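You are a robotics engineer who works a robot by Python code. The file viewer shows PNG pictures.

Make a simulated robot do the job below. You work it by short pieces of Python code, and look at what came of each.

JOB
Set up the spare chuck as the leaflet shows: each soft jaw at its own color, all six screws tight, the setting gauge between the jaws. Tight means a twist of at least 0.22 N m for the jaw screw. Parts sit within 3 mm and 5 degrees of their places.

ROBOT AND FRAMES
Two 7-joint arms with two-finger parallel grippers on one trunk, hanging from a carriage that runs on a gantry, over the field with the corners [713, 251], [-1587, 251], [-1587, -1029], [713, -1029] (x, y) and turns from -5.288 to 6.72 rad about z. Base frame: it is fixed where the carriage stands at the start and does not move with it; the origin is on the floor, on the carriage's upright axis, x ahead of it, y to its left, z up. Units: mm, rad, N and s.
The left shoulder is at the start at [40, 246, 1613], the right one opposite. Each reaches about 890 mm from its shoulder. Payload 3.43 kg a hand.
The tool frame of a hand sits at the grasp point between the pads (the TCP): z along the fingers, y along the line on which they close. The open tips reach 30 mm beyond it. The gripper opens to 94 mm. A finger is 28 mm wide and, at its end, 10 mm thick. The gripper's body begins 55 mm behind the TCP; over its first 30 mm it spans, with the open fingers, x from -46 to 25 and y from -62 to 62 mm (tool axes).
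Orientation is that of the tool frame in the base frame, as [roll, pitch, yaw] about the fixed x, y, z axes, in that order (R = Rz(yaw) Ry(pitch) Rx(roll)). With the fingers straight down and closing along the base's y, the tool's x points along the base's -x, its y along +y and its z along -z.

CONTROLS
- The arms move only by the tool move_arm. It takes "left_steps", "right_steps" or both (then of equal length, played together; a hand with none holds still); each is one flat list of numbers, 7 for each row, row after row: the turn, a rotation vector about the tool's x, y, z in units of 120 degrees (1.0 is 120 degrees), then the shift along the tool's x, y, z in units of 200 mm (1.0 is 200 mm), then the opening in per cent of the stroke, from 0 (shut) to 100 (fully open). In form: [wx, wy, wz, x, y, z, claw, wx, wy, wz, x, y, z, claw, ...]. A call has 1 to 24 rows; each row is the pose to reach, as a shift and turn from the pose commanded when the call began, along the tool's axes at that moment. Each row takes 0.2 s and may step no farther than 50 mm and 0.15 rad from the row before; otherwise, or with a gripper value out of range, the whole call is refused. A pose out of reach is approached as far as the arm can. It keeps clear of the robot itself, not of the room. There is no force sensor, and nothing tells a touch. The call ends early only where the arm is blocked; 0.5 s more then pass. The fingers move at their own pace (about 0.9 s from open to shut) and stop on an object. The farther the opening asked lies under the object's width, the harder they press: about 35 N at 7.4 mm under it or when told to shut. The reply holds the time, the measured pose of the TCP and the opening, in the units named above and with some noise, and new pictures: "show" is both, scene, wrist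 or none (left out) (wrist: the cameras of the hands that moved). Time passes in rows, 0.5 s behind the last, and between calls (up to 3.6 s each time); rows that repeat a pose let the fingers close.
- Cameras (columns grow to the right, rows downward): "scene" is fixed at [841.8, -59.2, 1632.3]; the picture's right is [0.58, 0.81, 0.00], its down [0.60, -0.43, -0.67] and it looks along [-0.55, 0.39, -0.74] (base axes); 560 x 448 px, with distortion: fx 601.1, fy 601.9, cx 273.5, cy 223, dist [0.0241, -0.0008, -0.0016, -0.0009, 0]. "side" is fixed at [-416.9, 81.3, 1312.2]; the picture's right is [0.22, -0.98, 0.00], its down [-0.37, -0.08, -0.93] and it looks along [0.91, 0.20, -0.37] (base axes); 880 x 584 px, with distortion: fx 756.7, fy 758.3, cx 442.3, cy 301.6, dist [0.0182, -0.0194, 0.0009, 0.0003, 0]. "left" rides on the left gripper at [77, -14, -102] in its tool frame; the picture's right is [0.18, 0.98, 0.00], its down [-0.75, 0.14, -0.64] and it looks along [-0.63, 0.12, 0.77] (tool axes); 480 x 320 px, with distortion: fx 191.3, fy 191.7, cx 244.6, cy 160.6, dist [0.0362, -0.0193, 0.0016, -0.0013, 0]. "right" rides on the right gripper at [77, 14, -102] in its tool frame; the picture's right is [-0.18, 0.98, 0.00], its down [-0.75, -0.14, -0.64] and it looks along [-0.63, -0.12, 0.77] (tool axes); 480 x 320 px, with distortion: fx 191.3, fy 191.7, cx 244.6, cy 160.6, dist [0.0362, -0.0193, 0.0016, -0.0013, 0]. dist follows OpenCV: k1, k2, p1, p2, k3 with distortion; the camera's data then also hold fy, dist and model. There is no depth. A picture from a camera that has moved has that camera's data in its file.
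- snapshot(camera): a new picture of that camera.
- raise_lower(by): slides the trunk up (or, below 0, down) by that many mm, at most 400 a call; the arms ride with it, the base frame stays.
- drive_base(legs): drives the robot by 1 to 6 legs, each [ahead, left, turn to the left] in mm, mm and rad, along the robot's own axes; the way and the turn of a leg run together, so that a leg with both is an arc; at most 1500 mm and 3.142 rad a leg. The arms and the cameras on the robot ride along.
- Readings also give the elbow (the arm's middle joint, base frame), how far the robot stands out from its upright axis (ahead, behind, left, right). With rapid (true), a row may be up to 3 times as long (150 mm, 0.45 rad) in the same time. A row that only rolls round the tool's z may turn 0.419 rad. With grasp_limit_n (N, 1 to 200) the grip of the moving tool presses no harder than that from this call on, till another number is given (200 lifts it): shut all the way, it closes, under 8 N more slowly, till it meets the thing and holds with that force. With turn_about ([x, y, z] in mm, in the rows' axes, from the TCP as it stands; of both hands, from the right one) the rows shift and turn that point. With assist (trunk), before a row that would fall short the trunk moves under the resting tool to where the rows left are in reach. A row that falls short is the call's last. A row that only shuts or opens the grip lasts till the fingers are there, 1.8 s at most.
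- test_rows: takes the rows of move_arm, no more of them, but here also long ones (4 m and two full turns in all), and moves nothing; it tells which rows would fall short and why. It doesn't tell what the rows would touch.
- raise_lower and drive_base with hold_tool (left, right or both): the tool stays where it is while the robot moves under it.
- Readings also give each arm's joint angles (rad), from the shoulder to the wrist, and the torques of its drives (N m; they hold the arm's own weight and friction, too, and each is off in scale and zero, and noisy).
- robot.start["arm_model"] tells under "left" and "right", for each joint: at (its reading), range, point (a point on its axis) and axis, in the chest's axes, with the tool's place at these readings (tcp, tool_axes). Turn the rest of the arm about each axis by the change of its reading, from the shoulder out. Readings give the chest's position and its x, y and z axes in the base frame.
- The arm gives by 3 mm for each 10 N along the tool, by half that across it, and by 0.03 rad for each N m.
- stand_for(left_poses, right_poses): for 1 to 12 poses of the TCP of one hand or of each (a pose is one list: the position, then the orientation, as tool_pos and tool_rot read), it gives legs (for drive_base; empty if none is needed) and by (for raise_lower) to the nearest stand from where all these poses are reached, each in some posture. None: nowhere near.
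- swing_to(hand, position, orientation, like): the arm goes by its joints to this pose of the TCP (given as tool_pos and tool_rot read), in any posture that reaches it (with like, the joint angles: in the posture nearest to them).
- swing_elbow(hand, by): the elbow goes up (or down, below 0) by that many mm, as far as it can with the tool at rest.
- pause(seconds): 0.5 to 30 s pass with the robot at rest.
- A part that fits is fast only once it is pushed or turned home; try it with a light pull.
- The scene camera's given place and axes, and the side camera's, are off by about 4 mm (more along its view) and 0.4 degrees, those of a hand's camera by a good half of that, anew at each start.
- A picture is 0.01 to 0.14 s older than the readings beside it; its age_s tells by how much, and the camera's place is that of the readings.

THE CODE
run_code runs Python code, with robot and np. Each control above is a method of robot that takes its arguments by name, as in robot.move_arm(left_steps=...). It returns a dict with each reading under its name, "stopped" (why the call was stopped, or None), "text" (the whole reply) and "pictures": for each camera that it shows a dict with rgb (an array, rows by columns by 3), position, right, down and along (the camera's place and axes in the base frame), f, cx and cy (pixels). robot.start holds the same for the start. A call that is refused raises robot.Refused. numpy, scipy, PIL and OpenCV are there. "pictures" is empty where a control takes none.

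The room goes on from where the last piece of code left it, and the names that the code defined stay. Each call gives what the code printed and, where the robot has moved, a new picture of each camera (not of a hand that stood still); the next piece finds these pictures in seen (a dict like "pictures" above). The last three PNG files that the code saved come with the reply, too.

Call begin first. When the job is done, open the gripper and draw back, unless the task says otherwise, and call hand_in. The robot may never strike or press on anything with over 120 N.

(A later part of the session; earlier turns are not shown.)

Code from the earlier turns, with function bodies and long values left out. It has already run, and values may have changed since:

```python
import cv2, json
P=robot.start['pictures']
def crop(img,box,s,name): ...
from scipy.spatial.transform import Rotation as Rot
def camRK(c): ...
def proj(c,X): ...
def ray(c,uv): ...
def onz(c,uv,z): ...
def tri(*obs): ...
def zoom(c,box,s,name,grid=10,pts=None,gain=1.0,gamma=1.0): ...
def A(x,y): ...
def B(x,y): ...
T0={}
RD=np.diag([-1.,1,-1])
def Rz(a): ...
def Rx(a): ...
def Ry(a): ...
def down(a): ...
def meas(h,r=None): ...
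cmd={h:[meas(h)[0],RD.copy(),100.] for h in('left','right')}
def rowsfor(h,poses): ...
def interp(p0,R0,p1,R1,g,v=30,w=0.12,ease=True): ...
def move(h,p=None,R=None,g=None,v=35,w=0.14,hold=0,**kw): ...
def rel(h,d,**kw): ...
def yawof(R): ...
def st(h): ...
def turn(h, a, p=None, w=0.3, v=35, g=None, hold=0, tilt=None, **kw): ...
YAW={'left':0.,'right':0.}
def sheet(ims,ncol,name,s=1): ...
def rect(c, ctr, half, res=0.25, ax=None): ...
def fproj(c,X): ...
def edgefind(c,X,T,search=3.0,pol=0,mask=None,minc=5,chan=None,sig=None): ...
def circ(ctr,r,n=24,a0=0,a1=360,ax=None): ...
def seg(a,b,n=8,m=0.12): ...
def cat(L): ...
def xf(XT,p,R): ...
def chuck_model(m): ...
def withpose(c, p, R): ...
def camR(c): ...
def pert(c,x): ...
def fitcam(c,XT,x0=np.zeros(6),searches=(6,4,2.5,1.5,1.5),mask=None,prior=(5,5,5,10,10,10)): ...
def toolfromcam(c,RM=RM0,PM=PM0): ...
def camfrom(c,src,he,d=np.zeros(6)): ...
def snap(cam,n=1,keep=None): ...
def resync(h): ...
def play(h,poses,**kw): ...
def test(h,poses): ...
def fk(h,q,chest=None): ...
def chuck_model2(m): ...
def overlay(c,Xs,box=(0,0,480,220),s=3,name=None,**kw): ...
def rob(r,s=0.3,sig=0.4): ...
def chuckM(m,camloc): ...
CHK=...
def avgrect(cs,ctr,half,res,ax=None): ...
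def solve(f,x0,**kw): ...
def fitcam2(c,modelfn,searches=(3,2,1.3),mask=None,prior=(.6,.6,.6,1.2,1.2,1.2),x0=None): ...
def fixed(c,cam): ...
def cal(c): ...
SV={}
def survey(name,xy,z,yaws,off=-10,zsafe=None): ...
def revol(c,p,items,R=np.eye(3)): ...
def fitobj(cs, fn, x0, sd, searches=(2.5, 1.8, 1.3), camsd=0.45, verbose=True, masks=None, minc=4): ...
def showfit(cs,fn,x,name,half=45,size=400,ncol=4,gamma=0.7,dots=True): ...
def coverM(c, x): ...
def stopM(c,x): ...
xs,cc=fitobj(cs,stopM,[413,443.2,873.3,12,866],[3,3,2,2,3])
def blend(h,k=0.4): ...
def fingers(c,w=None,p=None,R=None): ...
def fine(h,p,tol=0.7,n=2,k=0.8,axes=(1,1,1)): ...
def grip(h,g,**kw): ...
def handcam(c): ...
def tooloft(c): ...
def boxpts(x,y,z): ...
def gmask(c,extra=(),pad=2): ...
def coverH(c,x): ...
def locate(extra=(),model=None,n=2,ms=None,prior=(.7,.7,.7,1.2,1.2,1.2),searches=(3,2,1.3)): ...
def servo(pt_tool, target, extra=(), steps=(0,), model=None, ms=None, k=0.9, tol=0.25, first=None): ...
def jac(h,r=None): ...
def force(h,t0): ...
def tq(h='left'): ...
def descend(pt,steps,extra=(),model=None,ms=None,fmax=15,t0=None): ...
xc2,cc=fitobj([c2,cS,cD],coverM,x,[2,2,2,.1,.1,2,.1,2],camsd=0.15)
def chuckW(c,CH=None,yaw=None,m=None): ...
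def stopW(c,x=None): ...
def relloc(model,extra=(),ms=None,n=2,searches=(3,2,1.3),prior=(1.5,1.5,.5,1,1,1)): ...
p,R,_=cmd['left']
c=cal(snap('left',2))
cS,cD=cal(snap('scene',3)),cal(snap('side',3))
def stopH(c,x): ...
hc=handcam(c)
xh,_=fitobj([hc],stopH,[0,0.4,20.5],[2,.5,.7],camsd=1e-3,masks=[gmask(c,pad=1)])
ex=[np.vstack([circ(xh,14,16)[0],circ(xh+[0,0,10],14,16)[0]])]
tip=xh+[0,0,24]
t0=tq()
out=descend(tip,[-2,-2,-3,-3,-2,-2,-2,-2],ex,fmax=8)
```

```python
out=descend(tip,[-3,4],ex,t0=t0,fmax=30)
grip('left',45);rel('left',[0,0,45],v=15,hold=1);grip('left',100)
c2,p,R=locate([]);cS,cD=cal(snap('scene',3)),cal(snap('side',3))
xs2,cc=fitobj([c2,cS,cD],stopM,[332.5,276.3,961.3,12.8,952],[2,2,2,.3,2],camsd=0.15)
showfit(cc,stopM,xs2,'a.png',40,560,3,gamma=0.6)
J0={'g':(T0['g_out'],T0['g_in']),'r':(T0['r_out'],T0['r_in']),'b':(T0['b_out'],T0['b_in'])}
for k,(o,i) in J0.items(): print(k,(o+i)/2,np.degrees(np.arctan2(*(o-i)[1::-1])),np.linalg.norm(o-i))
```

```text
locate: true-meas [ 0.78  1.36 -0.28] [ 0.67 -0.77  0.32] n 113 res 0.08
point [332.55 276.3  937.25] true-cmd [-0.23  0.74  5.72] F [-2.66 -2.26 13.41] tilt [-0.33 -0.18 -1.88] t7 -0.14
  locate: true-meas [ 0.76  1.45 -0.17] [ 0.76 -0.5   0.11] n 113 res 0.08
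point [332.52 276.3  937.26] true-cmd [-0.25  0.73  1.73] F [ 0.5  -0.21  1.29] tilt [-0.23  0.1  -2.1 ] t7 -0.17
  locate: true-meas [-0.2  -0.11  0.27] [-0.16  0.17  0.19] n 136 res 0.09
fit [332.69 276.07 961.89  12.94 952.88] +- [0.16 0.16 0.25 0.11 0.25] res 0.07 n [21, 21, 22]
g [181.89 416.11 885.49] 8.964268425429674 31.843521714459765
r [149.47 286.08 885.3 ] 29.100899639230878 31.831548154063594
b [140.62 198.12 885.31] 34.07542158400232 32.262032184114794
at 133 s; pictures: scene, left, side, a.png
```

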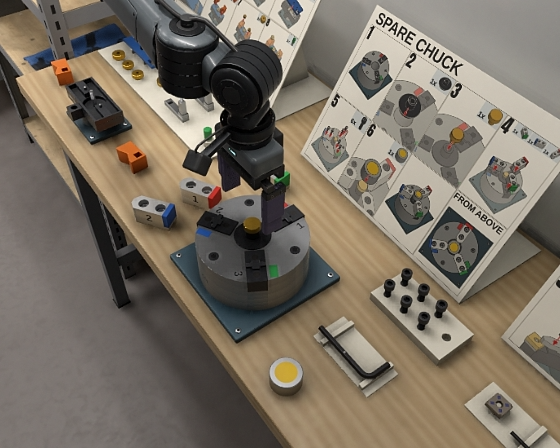

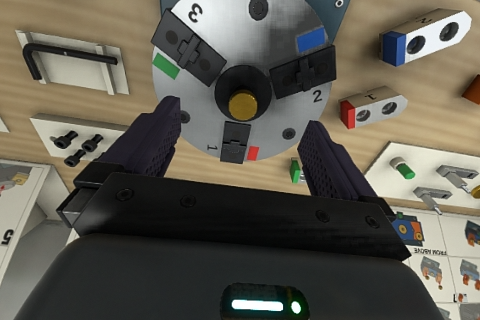

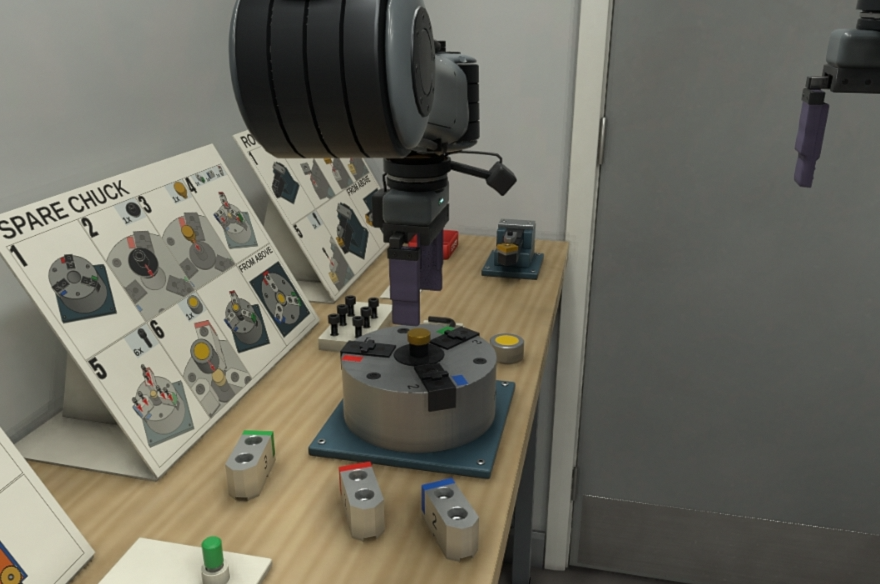

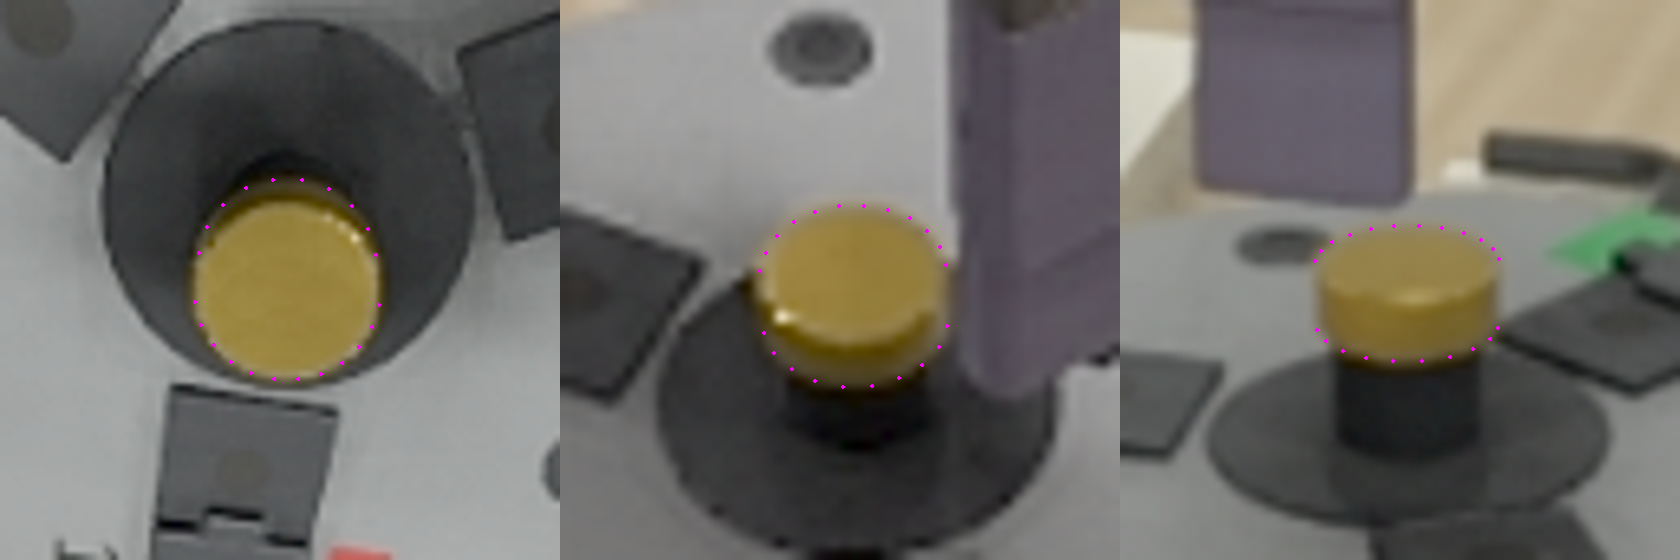

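```python
move('left',[240,286,1020]);move('left',[149.5,286,990])
ims=survey('jr',[149.5,286],945,[119,29,-61],off=5)
ims+=survey('jb',[140.6,198],945,[-56,34],off=5)
sheet(ims,3,'a.png',2.2)
ims=[]
for c in SV['jr']: ims.append(rect(c,[149.5,286.1,885.3],(45,25),0.17,(Rz(29.1)[:,0],Rz(29.1)[:,1]))[0])
for c in SV['jb']: ims.append(rect(c,[140.6,198.1,885.3],(45,25),0.17,(Rz(34.1)[:,0],Rz(34.1)[:,1]))[0])
sheet(ims,3,'b.png')
```

```text
left p [151.2 282.4 944.3] d [-0.72  0.77 -0.7 ] erot(mrad) [-1.9 -0.6  2.1] yaw -60.9 w 93.8 q [-0.391, 0.792, -0.646, 1.747, -0.473, -0.864, 0.253] tq [1.15, 8.86, 2.3, 5.81, -0.1, 0.09, -0.12]
left p [144.2 200.7 944.8] d [-0.55 -0.1  -0.2 ] erot(mrad) [-6.6  1.6 -1.8] yaw 33.9 w 93.8 q [-0.656, 0.23, -0.297, 1.777, 0.0, -1.086, 0.965] tq [-2.95, 1.46, -0.05, 7.14, -0.11, 0.12, -0.13]
at 151 s; pictures: scene, left, side, a.png, b.png
```

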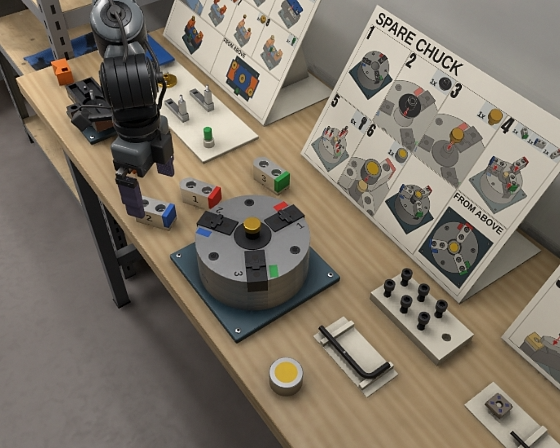

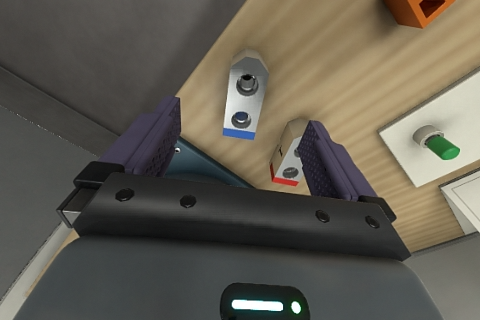

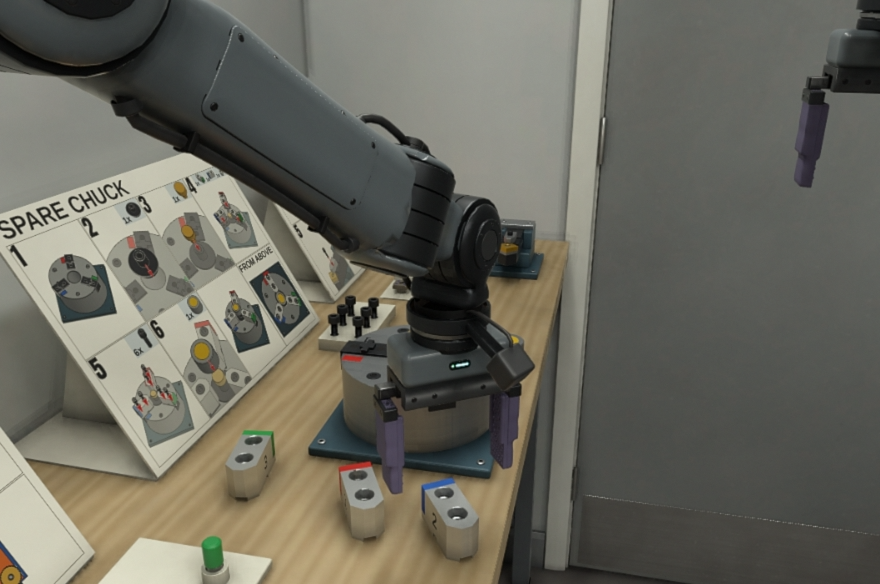

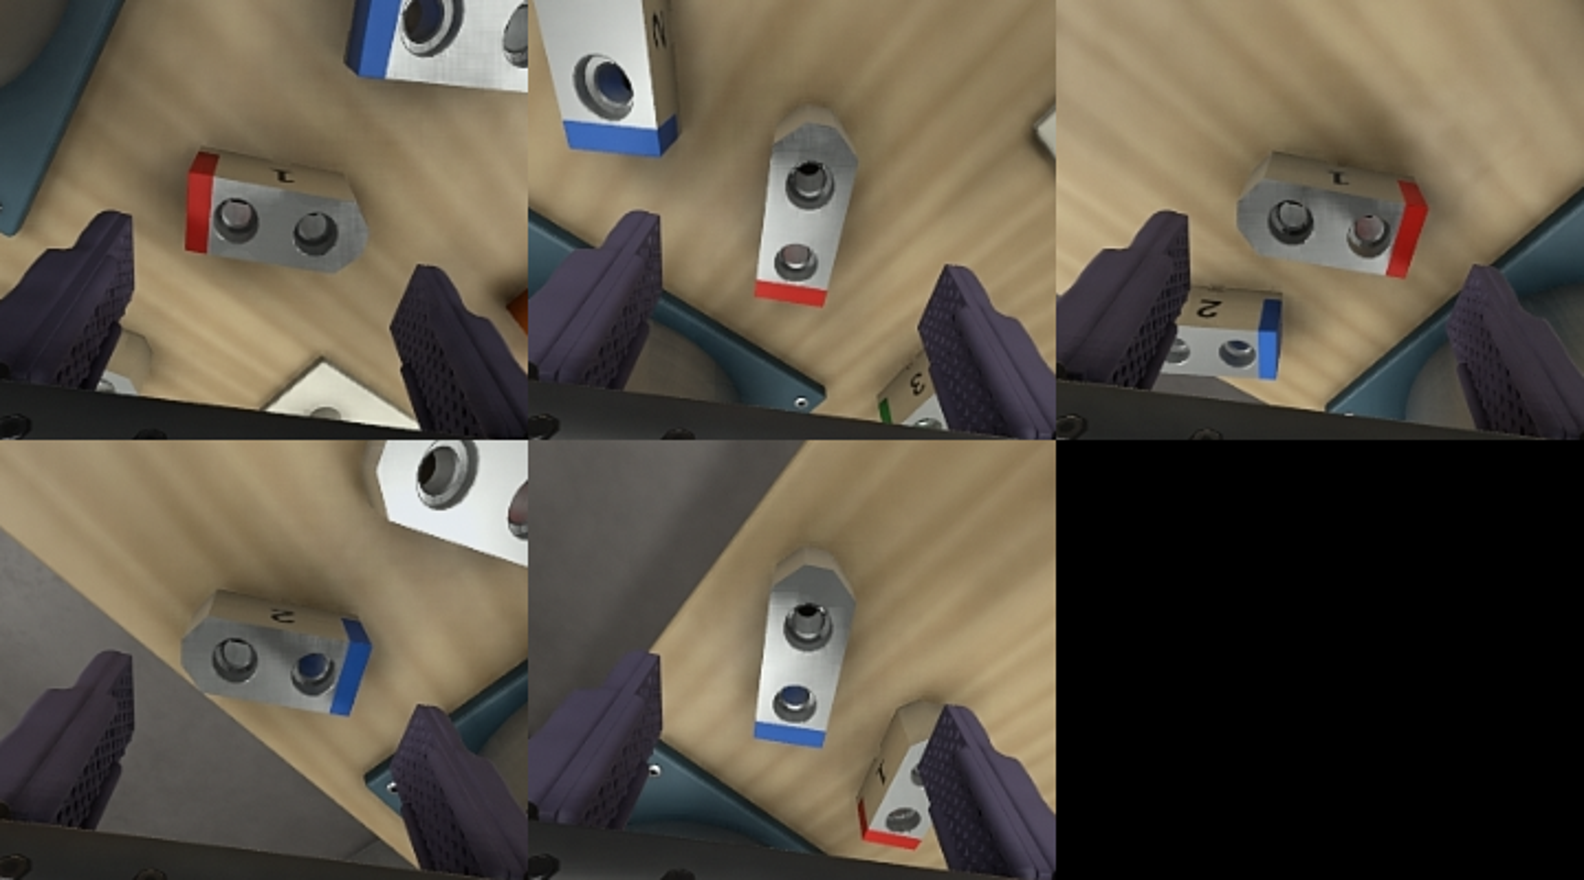

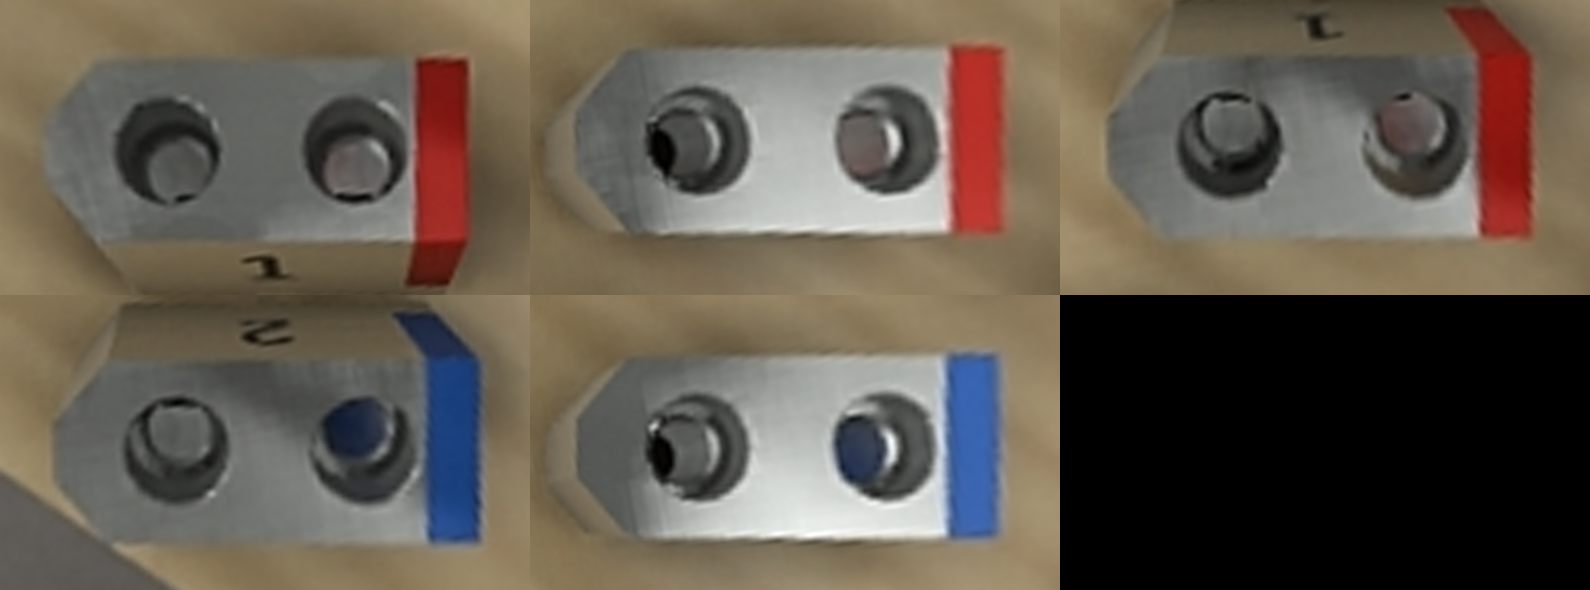

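```python
def jawL(js,holes=True):
    hw,xo,xb,xn,xc_,yn,hr=js
    L=[seg([xc_,hw,0],[xb,hw,0],10,.06),seg([xc_,-hw,0],[xb,-hw,0],10,.06),seg([xo,-hw,0],[xo,hw,0],7),seg([xb,-hw,0],[xb,hw,0],7),
       seg([xn,yn,0],[xc_,hw,0],4,.2),seg([xn,-yn,0],[xc_,-hw,0],4,.2),seg([xn,-yn,0],[xn,yn,0],3,.25),
       seg([xb,hw+.2,0],[xo,hw+.2,0],2,.3),seg([xb,-hw-.2,0],[xo,-hw-.2,0],2,.3)]
    if holes: L+=[circ([16,0,0],hr,16),circ([-16,0,0],hr,16)]
    return cat(L)
js=np.array([15.5,35,26,-37,-27,5.5,9.])
def jawM(c,x): return xf(jawL(x[4:] if len(x)>4 else js),x[:3],Rz(x[3]))
cS,cD=P['scene'],P['side'];cS0,cD0=fixed(cS,'scene'),fixed(cD,'side')
x,cc=fitobj(SV['jr']+[cS0,cD0],jawM,np.r_[149.5,286.1,885.3,29.1,js],[2,2,2,2]+[1]*7);xr=x[:4];js=x[4:].copy()
showfit(cc,jawM,xr,'a.png',48,500,3)
xb,cc=fitobj(SV['jb']+[cD0],jawM,np.r_[140.6,198.1,885.3,34.1],[2,2,2,2])
xg,cc=fitobj([cS0,cD0],jawM,np.r_[181.9,416.1,885.3,9],[2,2,2,2],searches=(1.5,1.2))
```

```text
fit [148.93 286.14 885.25  29.25  15.55  35.34  26.52 -36.91 -27.76   4.95   8.91] +- [0.24 0.21 0.31 0.1  0.05 0.12 0.12 0.13 0.23 0.27 0.05] res 0.12 n [81, 81, 80, 81, 80]
fit [141.39 197.73 885.02  34.32] +- [0.31 0.26 0.33 0.12] res 0.12 n [81, 81, 80]
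fit [182.05 416.33 885.29   9.32] +- [0.43 0.38 0.43 0.23] res 0.13 n [81, 81]
at 151 s; pictures: a.png
```

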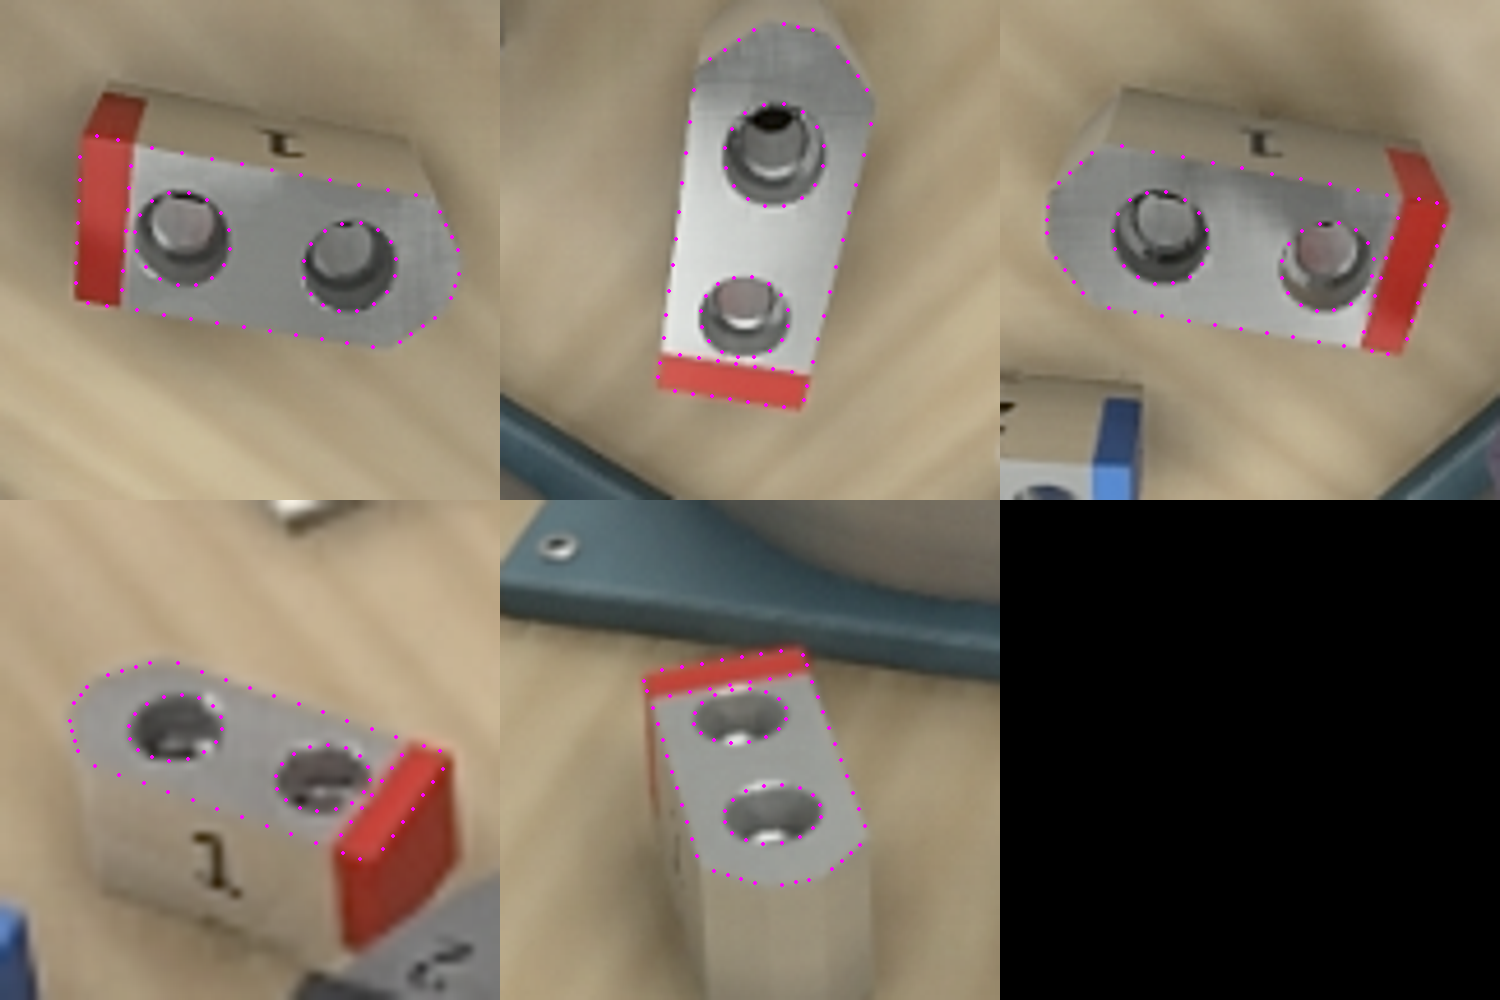

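```python
def fixrot(Rtrue,Rwant,k=1.0):
    return Rot.from_rotvec(k*Rot.from_matrix(Rwant@Rtrue.T).as_rotvec()).as_matrix()@cmd['left'][1]
def pickjaw(x):
    model=lambda c:jawM(c,x)
    move('left',np.r_[x[:2],930],down(x[3]),g=60,v=15,hold=2);YAW['left']=x[3];st('left')
    out=servo(np.array([0,.4,10]),x,(),(-15,-12,-8,-4),model=model,k=0.8)
    overlay(out[0],model(out[0])[0],(150,30,340,200),5,'a.png')
    p,R,_=cmd['left'];play('left',[(p,R,g) for g in(50,44,40,37,35,33,31,28,24,10,0,0,0)]);st('left')
    rel('left',[0,0,25],v=10,hold=1);st('left')
    return out
def jawH(c,x): return xf(jawL(js),x[:3],Rot.from_rotvec(np.radians(x[3:6])).as_matrix()@RD)
def jawinhand(x0=(0,.4,6,0,0,0)):
    c=cal(snap('left',3));hc=handcam(c)
    x,_=fitobj([hc],jawH,x0,[2,.5,1,.3,.6,.5],camsd=1e-3,masks=[gmask(c,pad=1)])
    overlay(hc,jawH(hc,x)[0],(170,50,320,200),6,'b.png');return x
out=pickjaw(xb)
xh=jawinhand()
```

```text
left p [139.4 199.2 929.7] d [-1.99  1.47 -0.3 ] erot(mrad) [-5.   2.7  2.6] yaw 34.5 w 56.8 q [-0.639, 0.222, -0.312, 1.716, 0.019, -1.047, 0.965] tq [-2.29, 1.49, -0.46, 7.02, 0.01, 0.11, -0.14]
  locate: true-meas [ 1.09 -0.76  0.11] [-0.26 -0.53 -0.19] n 81 res 0.13
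  locate: true-meas [ 1.61 -0.11 -0.09] [-0.09 -0.56 -0.17] n 81 res 0.14
point [141.87 196.97 905.91] off [ 0.48 -0.77] true-cmd [-0.18 -0.26  0.91] tilt [-5.05  2.1   2.45]
  locate: true-meas [ 1.57 -1.47  0.58] [-0.33 -0.67 -0.4 ] n 79 res 0.13
point [140.72 197.9  893.68] off [-0.66  0.17] true-cmd [-0.95  0.07  0.68] tilt [-5.3   1.99  2.22]
  locate: true-meas [ 1.69 -1.18 -0.17] [-0.41 -0.44 -0.39] n 81 res 0.11
point [142.35 198.2  885.43] off [0.96 0.47] true-cmd [0.15 0.5  0.43] tilt [-5.37  2.22  2.23]
  locate: true-meas [ 0.16 -0.19  0.33] [ 0.05 -0.14  0.01] n 80 res 0.12
point [141.71 197.29 881.43] off [ 0.32 -0.44] true-cmd [ 0.28 -0.04  0.43] tilt [-4.91  2.52  2.63]
left p [141.8 197.2 891.1] d [0.12 0.15 0.1 ] erot(mrad) [-5.   2.7  2.6] yaw 34.5 w 31.0 q [-0.569, 0.194, -0.323, 1.555, 0.021, -0.958, 0.958] tq [-1.97, 0.97, -0.24, 6.44, -0.21, 0.05, -0.15]
left p [140.7 197.6 917. ] d [-0.98  0.55  1.  ] erot(mrad) [-5.   2.7  2.6] yaw 34.5 w 31.0 q [-0.609, 0.222, -0.326, 1.658, 0.016, -1.018, 0.979] tq [-1.84, 0.59, -0.07, 7.0, -0.16, 0.1, -0.16]
fit [ 0.05  0.12  6.3   0.06 -0.17  0.18] +- [0.24 0.1  0.45 0.28 0.41 0.2 ] res 0.14 n [60]
at 160 s; pictures: scene, left, side, a.png, b.png
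```

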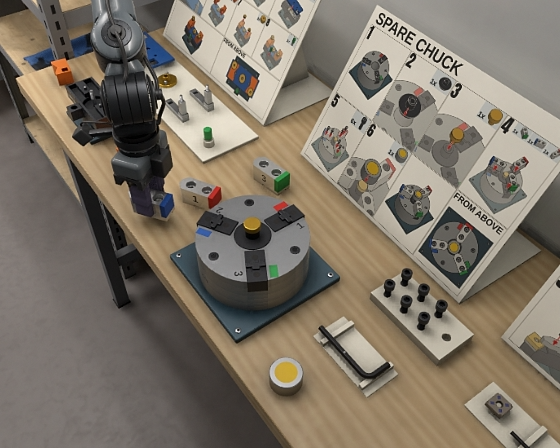

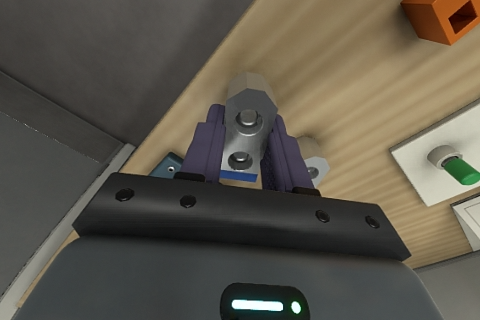

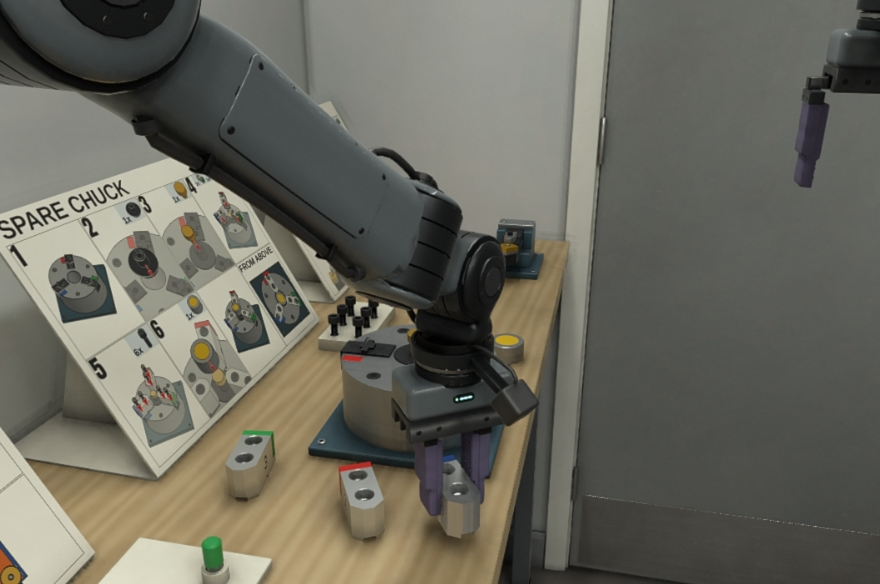

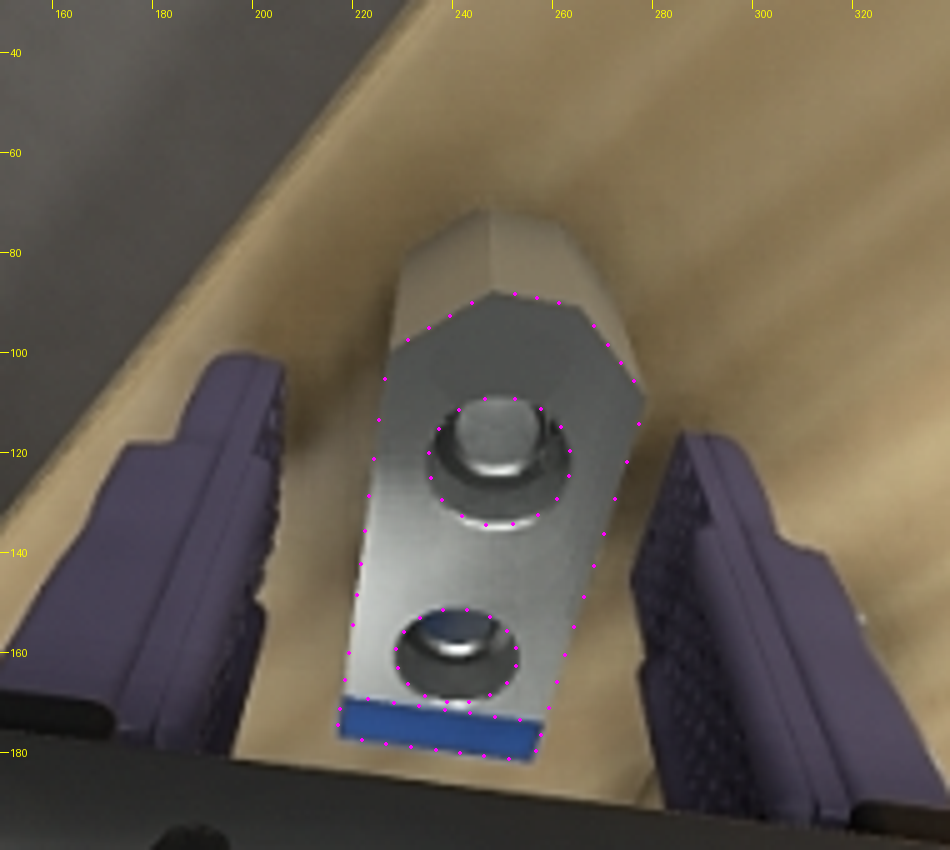

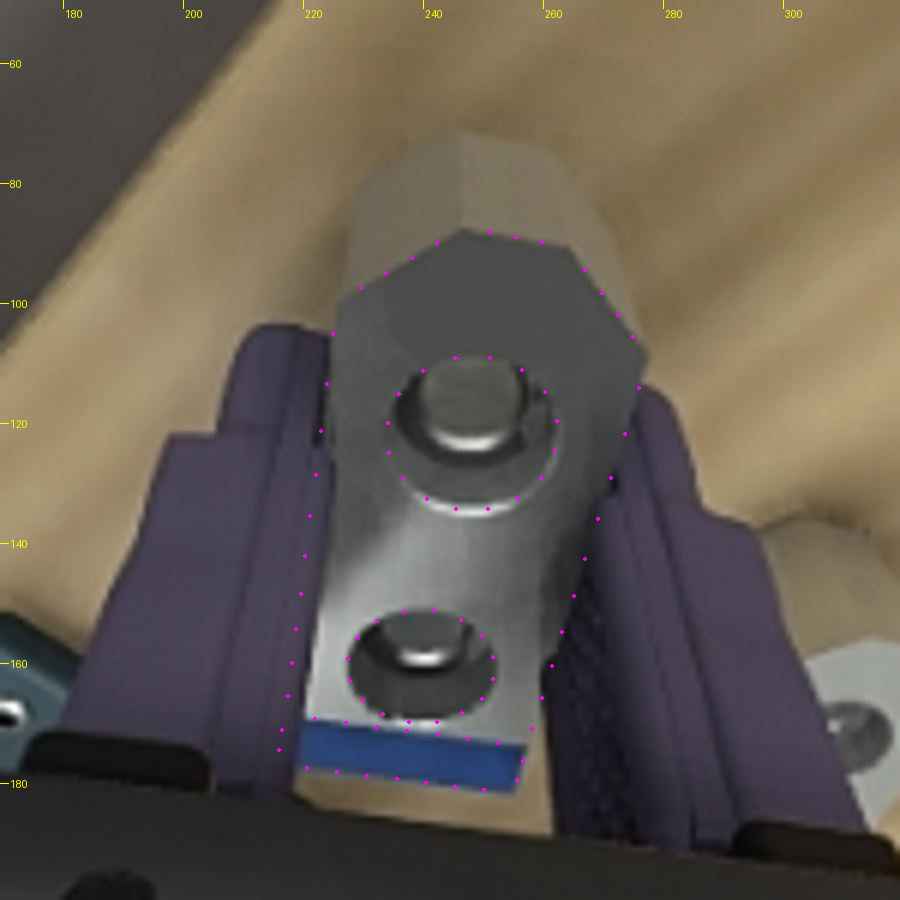

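```python
PLACED=[]
def occl(c,pad=2):
    # things standing on the chuck hide the chuck's edges
    m=np.zeros((320,480),np.uint8)
    Ls=[np.vstack([circ([332.7,276,962],13.5,12)[0],circ([332.7,276,936],13,12)[0]])]
    for a in PLACED: Ls.append(boxpts((24,96.5),(-15.8,15.8),(2,37.5))@Rz(a).T+CHK[0])
    for X in Ls:
        uv=fproj(c,X)
        if (uv>-900).all(): cv2.fillConvexPoly(m,cv2.convexHull(np.round(uv).astype(np.int32)),1)
    return cv2.dilate(m,np.ones((2*pad+1,2*pad+1),np.uint8))>0
def jawtarget(a): return CHK[0]+Rz(a)@[61,0,2.2+34.8]
def servojaw(xh,a,steps,first=None,k=0.8):
    Rh=Rot.from_rotvec(np.radians(xh[3:6])).as_matrix()@RD;ex=[boxpts((-38,36),(-16,16),(0,-35))@Rh.T+xh[:3]];pt=xh[:3]+Rh@[0,0,-35];tg=jawtarget(a)
    out=first or locate(ex,ms=occl)
    for dz in steps:
        c2,p,R=out;q=p+R@pt;e=tg[:2]-q[:2]
        er=Rot.from_matrix(Rz(a)@(R@Rh).T).as_rotvec()*k
        Rn=Rot.from_rotvec(er).as_matrix()@cmd['left'][1]
        sh=-np.cross(er,R@pt)
        move('left',cmd['left'][0]+np.r_[k*e+sh[:2],dz],Rn,v=5,hold=1)
        out=locate(ex,ms=occl);c2,p,R=out;q=p+R@pt
        print('bottom',q,'off',q[:2]-tg[:2],'rot err mrad',Rot.from_matrix(R@Rh@Rz(a).T).as_rotvec()*1000,'true-cmd',p-cmd['left'][0])
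    return out,ex,pt
rel('left',[0,0,115],v=25)
turn('left',-150,np.r_[jawtarget(210)[:2],1030],w=.2)
move('left',np.r_[jawtarget(210)[:2],998],v=15,hold=1);st('left')
out,ex,pt=servojaw(xh,210,(-6,-4,-3))
overlay(out[0],chuckW(out[0])[0],(100,0,400,200),4,'a.png',gamma=.7)
```

```text
left p [279.8 245.3 998.9] d [-0.18 -0.19  0.9 ] erot(mrad) [-4.2  2.2  2.4] yaw -149.9 w 31.0 q [-0.091, 0.602, -0.494, 1.691, -1.082, -1.025, -0.984] tq [6.33, 7.34, 3.73, 7.28, 0.06, 0.03, -0.16]
  locate: true-meas [-0.27  0.68 -0.56] [ 0.2   0.15 -0.6 ] n 58 res 0.10
  locate: true-meas [-0.91  0.62 -0.15] [ 0.37  0.46 -0.4 ] n 57 res 0.07
bottom [279.04 245.59 950.35] off [-0.93  0.1 ] rot err mrad [-3.93 -3.33 -1.16] true-cmd [-1.46  0.67 -0.35]
  locate: true-meas [-0.06  1.08 -0.49] [0.48 0.17 0.61] n 58 res 0.08
bottom [280.31 246.   946.52] off [0.33 0.52] rot err mrad [ 4.86  3.73 -2.12] true-cmd [-0.76  0.94 -0.19]
  locate: true-meas [-0.87  0.1  -0.52] [-0.    0.44 -0.06] n 57 res 0.08
bottom [279.91 245.07 943.39] off [-0.06 -0.42] rot err mrad [-1.57 -4.07 -1.82] true-cmd [-1.09  0.52 -0.32]
at 174 s; pictures: scene, left, side, a.png
```

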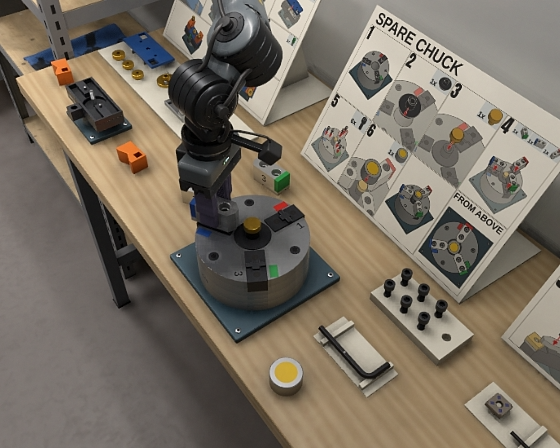

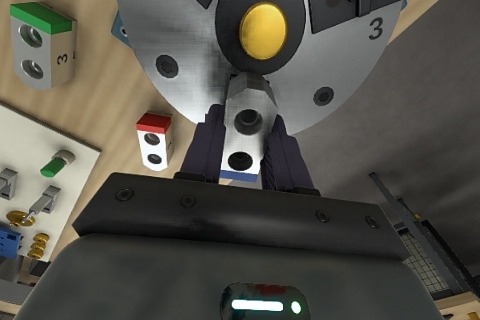

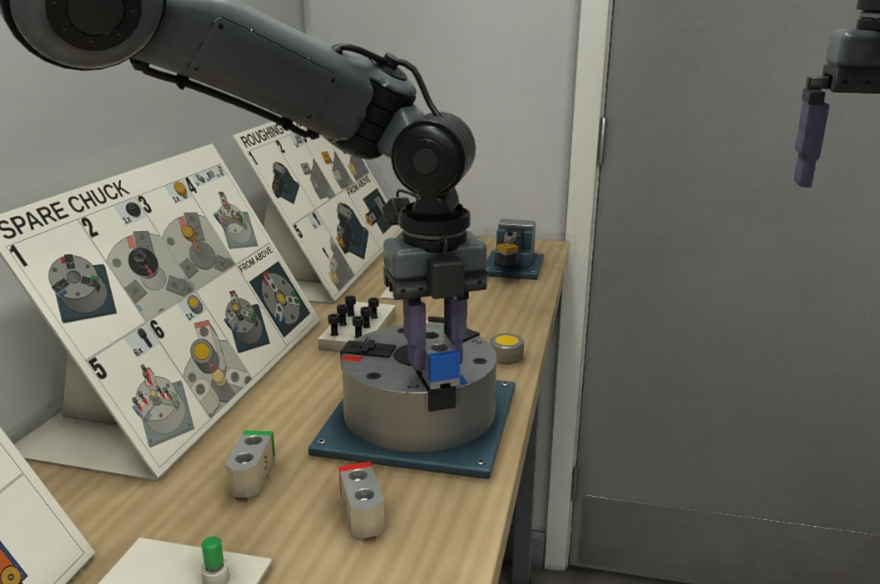

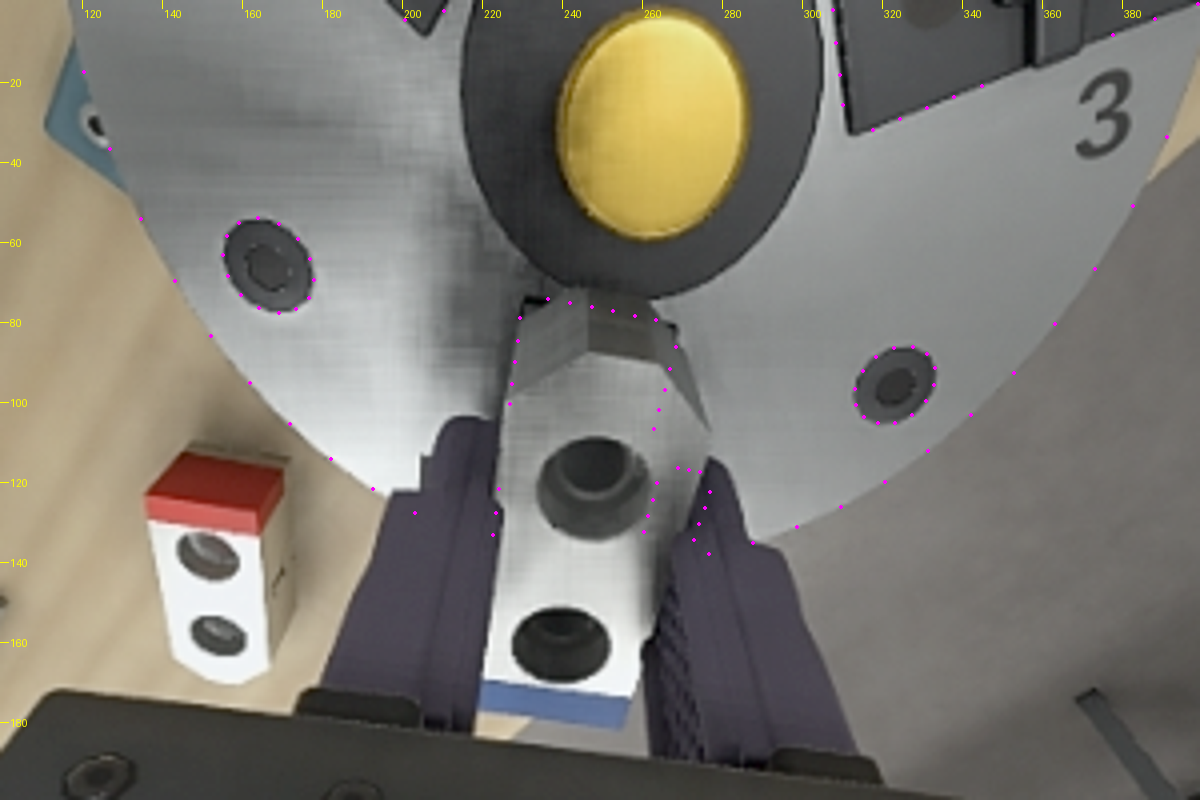

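```python
out,ex,pt=servojaw(xh,210,(-2,),first=out,k=0.5)
t0=tq()
out=descend(pt,[-1.5,-1.5,-1.5,-1.5,-1.5,-1.5],ex,ms=occl,fmax=8)
```

```text
locate: true-meas [-0.1   0.6  -0.46] [0.07 0.14 0.25] n 59 res 0.07
bottom [279.89 245.77 941.04] off [-0.08  0.28] rot err mrad [-1.5  -4.37 -1.5 ] true-cmd [-1.24  1.04 -0.66]
  locate: true-meas [ 0.27  0.64 -0.36] [0.1  0.03 0.18] n 58 res 0.09
point [279.87 245.71 940.35] true-cmd [-1.26  0.98  0.14] F [-0.98  0.73  2.1 ] tilt [-4.63 -4.96 -3.05] t7 -0.18
  locate: true-meas [-1.03 -0.33 -0.76] [-0.24  0.5  -0.07] n 57 res 0.07
point [279.75 245.72 938.54] true-cmd [-1.36  1.01 -0.16] F [-0.15  0.83  0.32] tilt [-4.97 -4.49 -3.3 ] t7 -0.14
  locate: true-meas [-0.98 -0.24 -0.78] [-0.14  0.49 -0.19] n 57 res 0.06
point [279.81 245.61 938.23] true-cmd [-1.31  0.9   1.02] F [-1.51  1.27  4.14] tilt [-4.87 -4.49 -3.42] t7 -0.11
  locate: true-meas [-1.03 -0.3  -0.84] [-0.17  0.49 -0.07] n 57 res 0.06
point [279.81 245.63 938.17] true-cmd [-1.26  0.84  2.46] F [-3.    0.68 11.41] tilt [-3.17 -3.49 -3.29] t7 -0.09
at 177 s; pictures: scene, left, side
```

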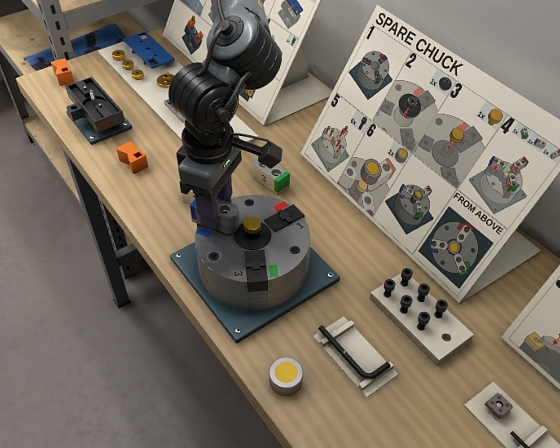

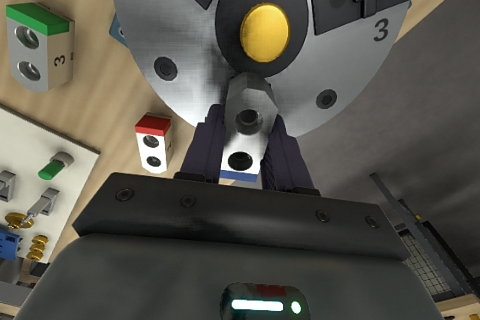

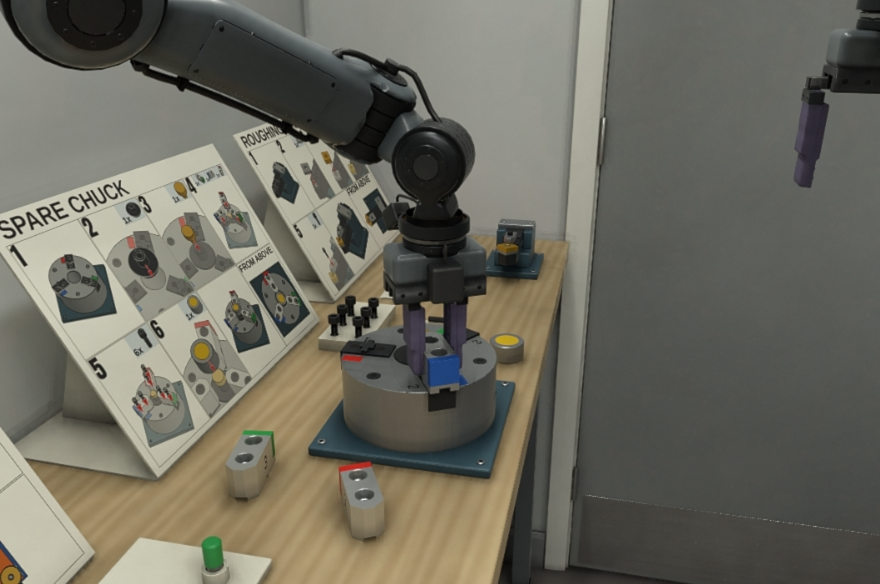

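```python
rel('left',[0,0,1.5],hold=1)
p,R,_=cmd['left'];play('left',[(p,R,g) for g in(30,36,42,50,60,60)])
rel('left',[0,0,45],v=15,hold=1);grip('left',100)
PLACED.append(210)
def jawM6(c,x): return xf(jawL(js),x[:3],Rz(x[3])@Rx(x[4])@Ry(x[5]))
c2,p,R=locate([],ms=occl);cS,cD=cal(snap('scene',3)),cal(snap('side',3))
cs=[c2]
turn('left',-100,np.r_[jawtarget(210)[:2]+[0,0],1030]);c3,p,R=locate([],ms=occl);cs.append(c3)
turn('left',-60,np.r_[jawtarget(210)[:2]+[8,8],1030]);c3,p,R=locate([],ms=occl);cs.append(c3)
x,cc=fitobj(cs+[cD],jawM6,np.r_[jawtarget(210)[:2],973,210,0,0],[2,2,2,2,2,2],camsd=0.15);print(jawtarget(210))
showfit(cc,jawM6,x,'a.png',55,500,2)
cD=cal(snap('side',6));zoom(cD,(400,335,490,420),12,'b.png',10,gamma=.7)
```

```text
locate: true-meas [ 0.03 -0.1  -0.19] [-0.12 -0.07 -0.07] n 66 res 0.06
  locate: true-meas [-1.46 -0.94 -0.16] [-0.68  0.97 -0.11] n 101 res 0.10
  locate: true-meas [-0.12  0.88 -0.72] [0.56 0.27 0.08] n 109 res 0.08
fit [279.86 245.44 973.28 210.09   0.05   0.16] +- [0.1  0.09 0.14 0.12 0.33 0.16] res 0.13 n [80, 79, 77, 81]
[279.98 245.49 971.23]
at 186 s; pictures: scene, left, side, a.png, b.png
```

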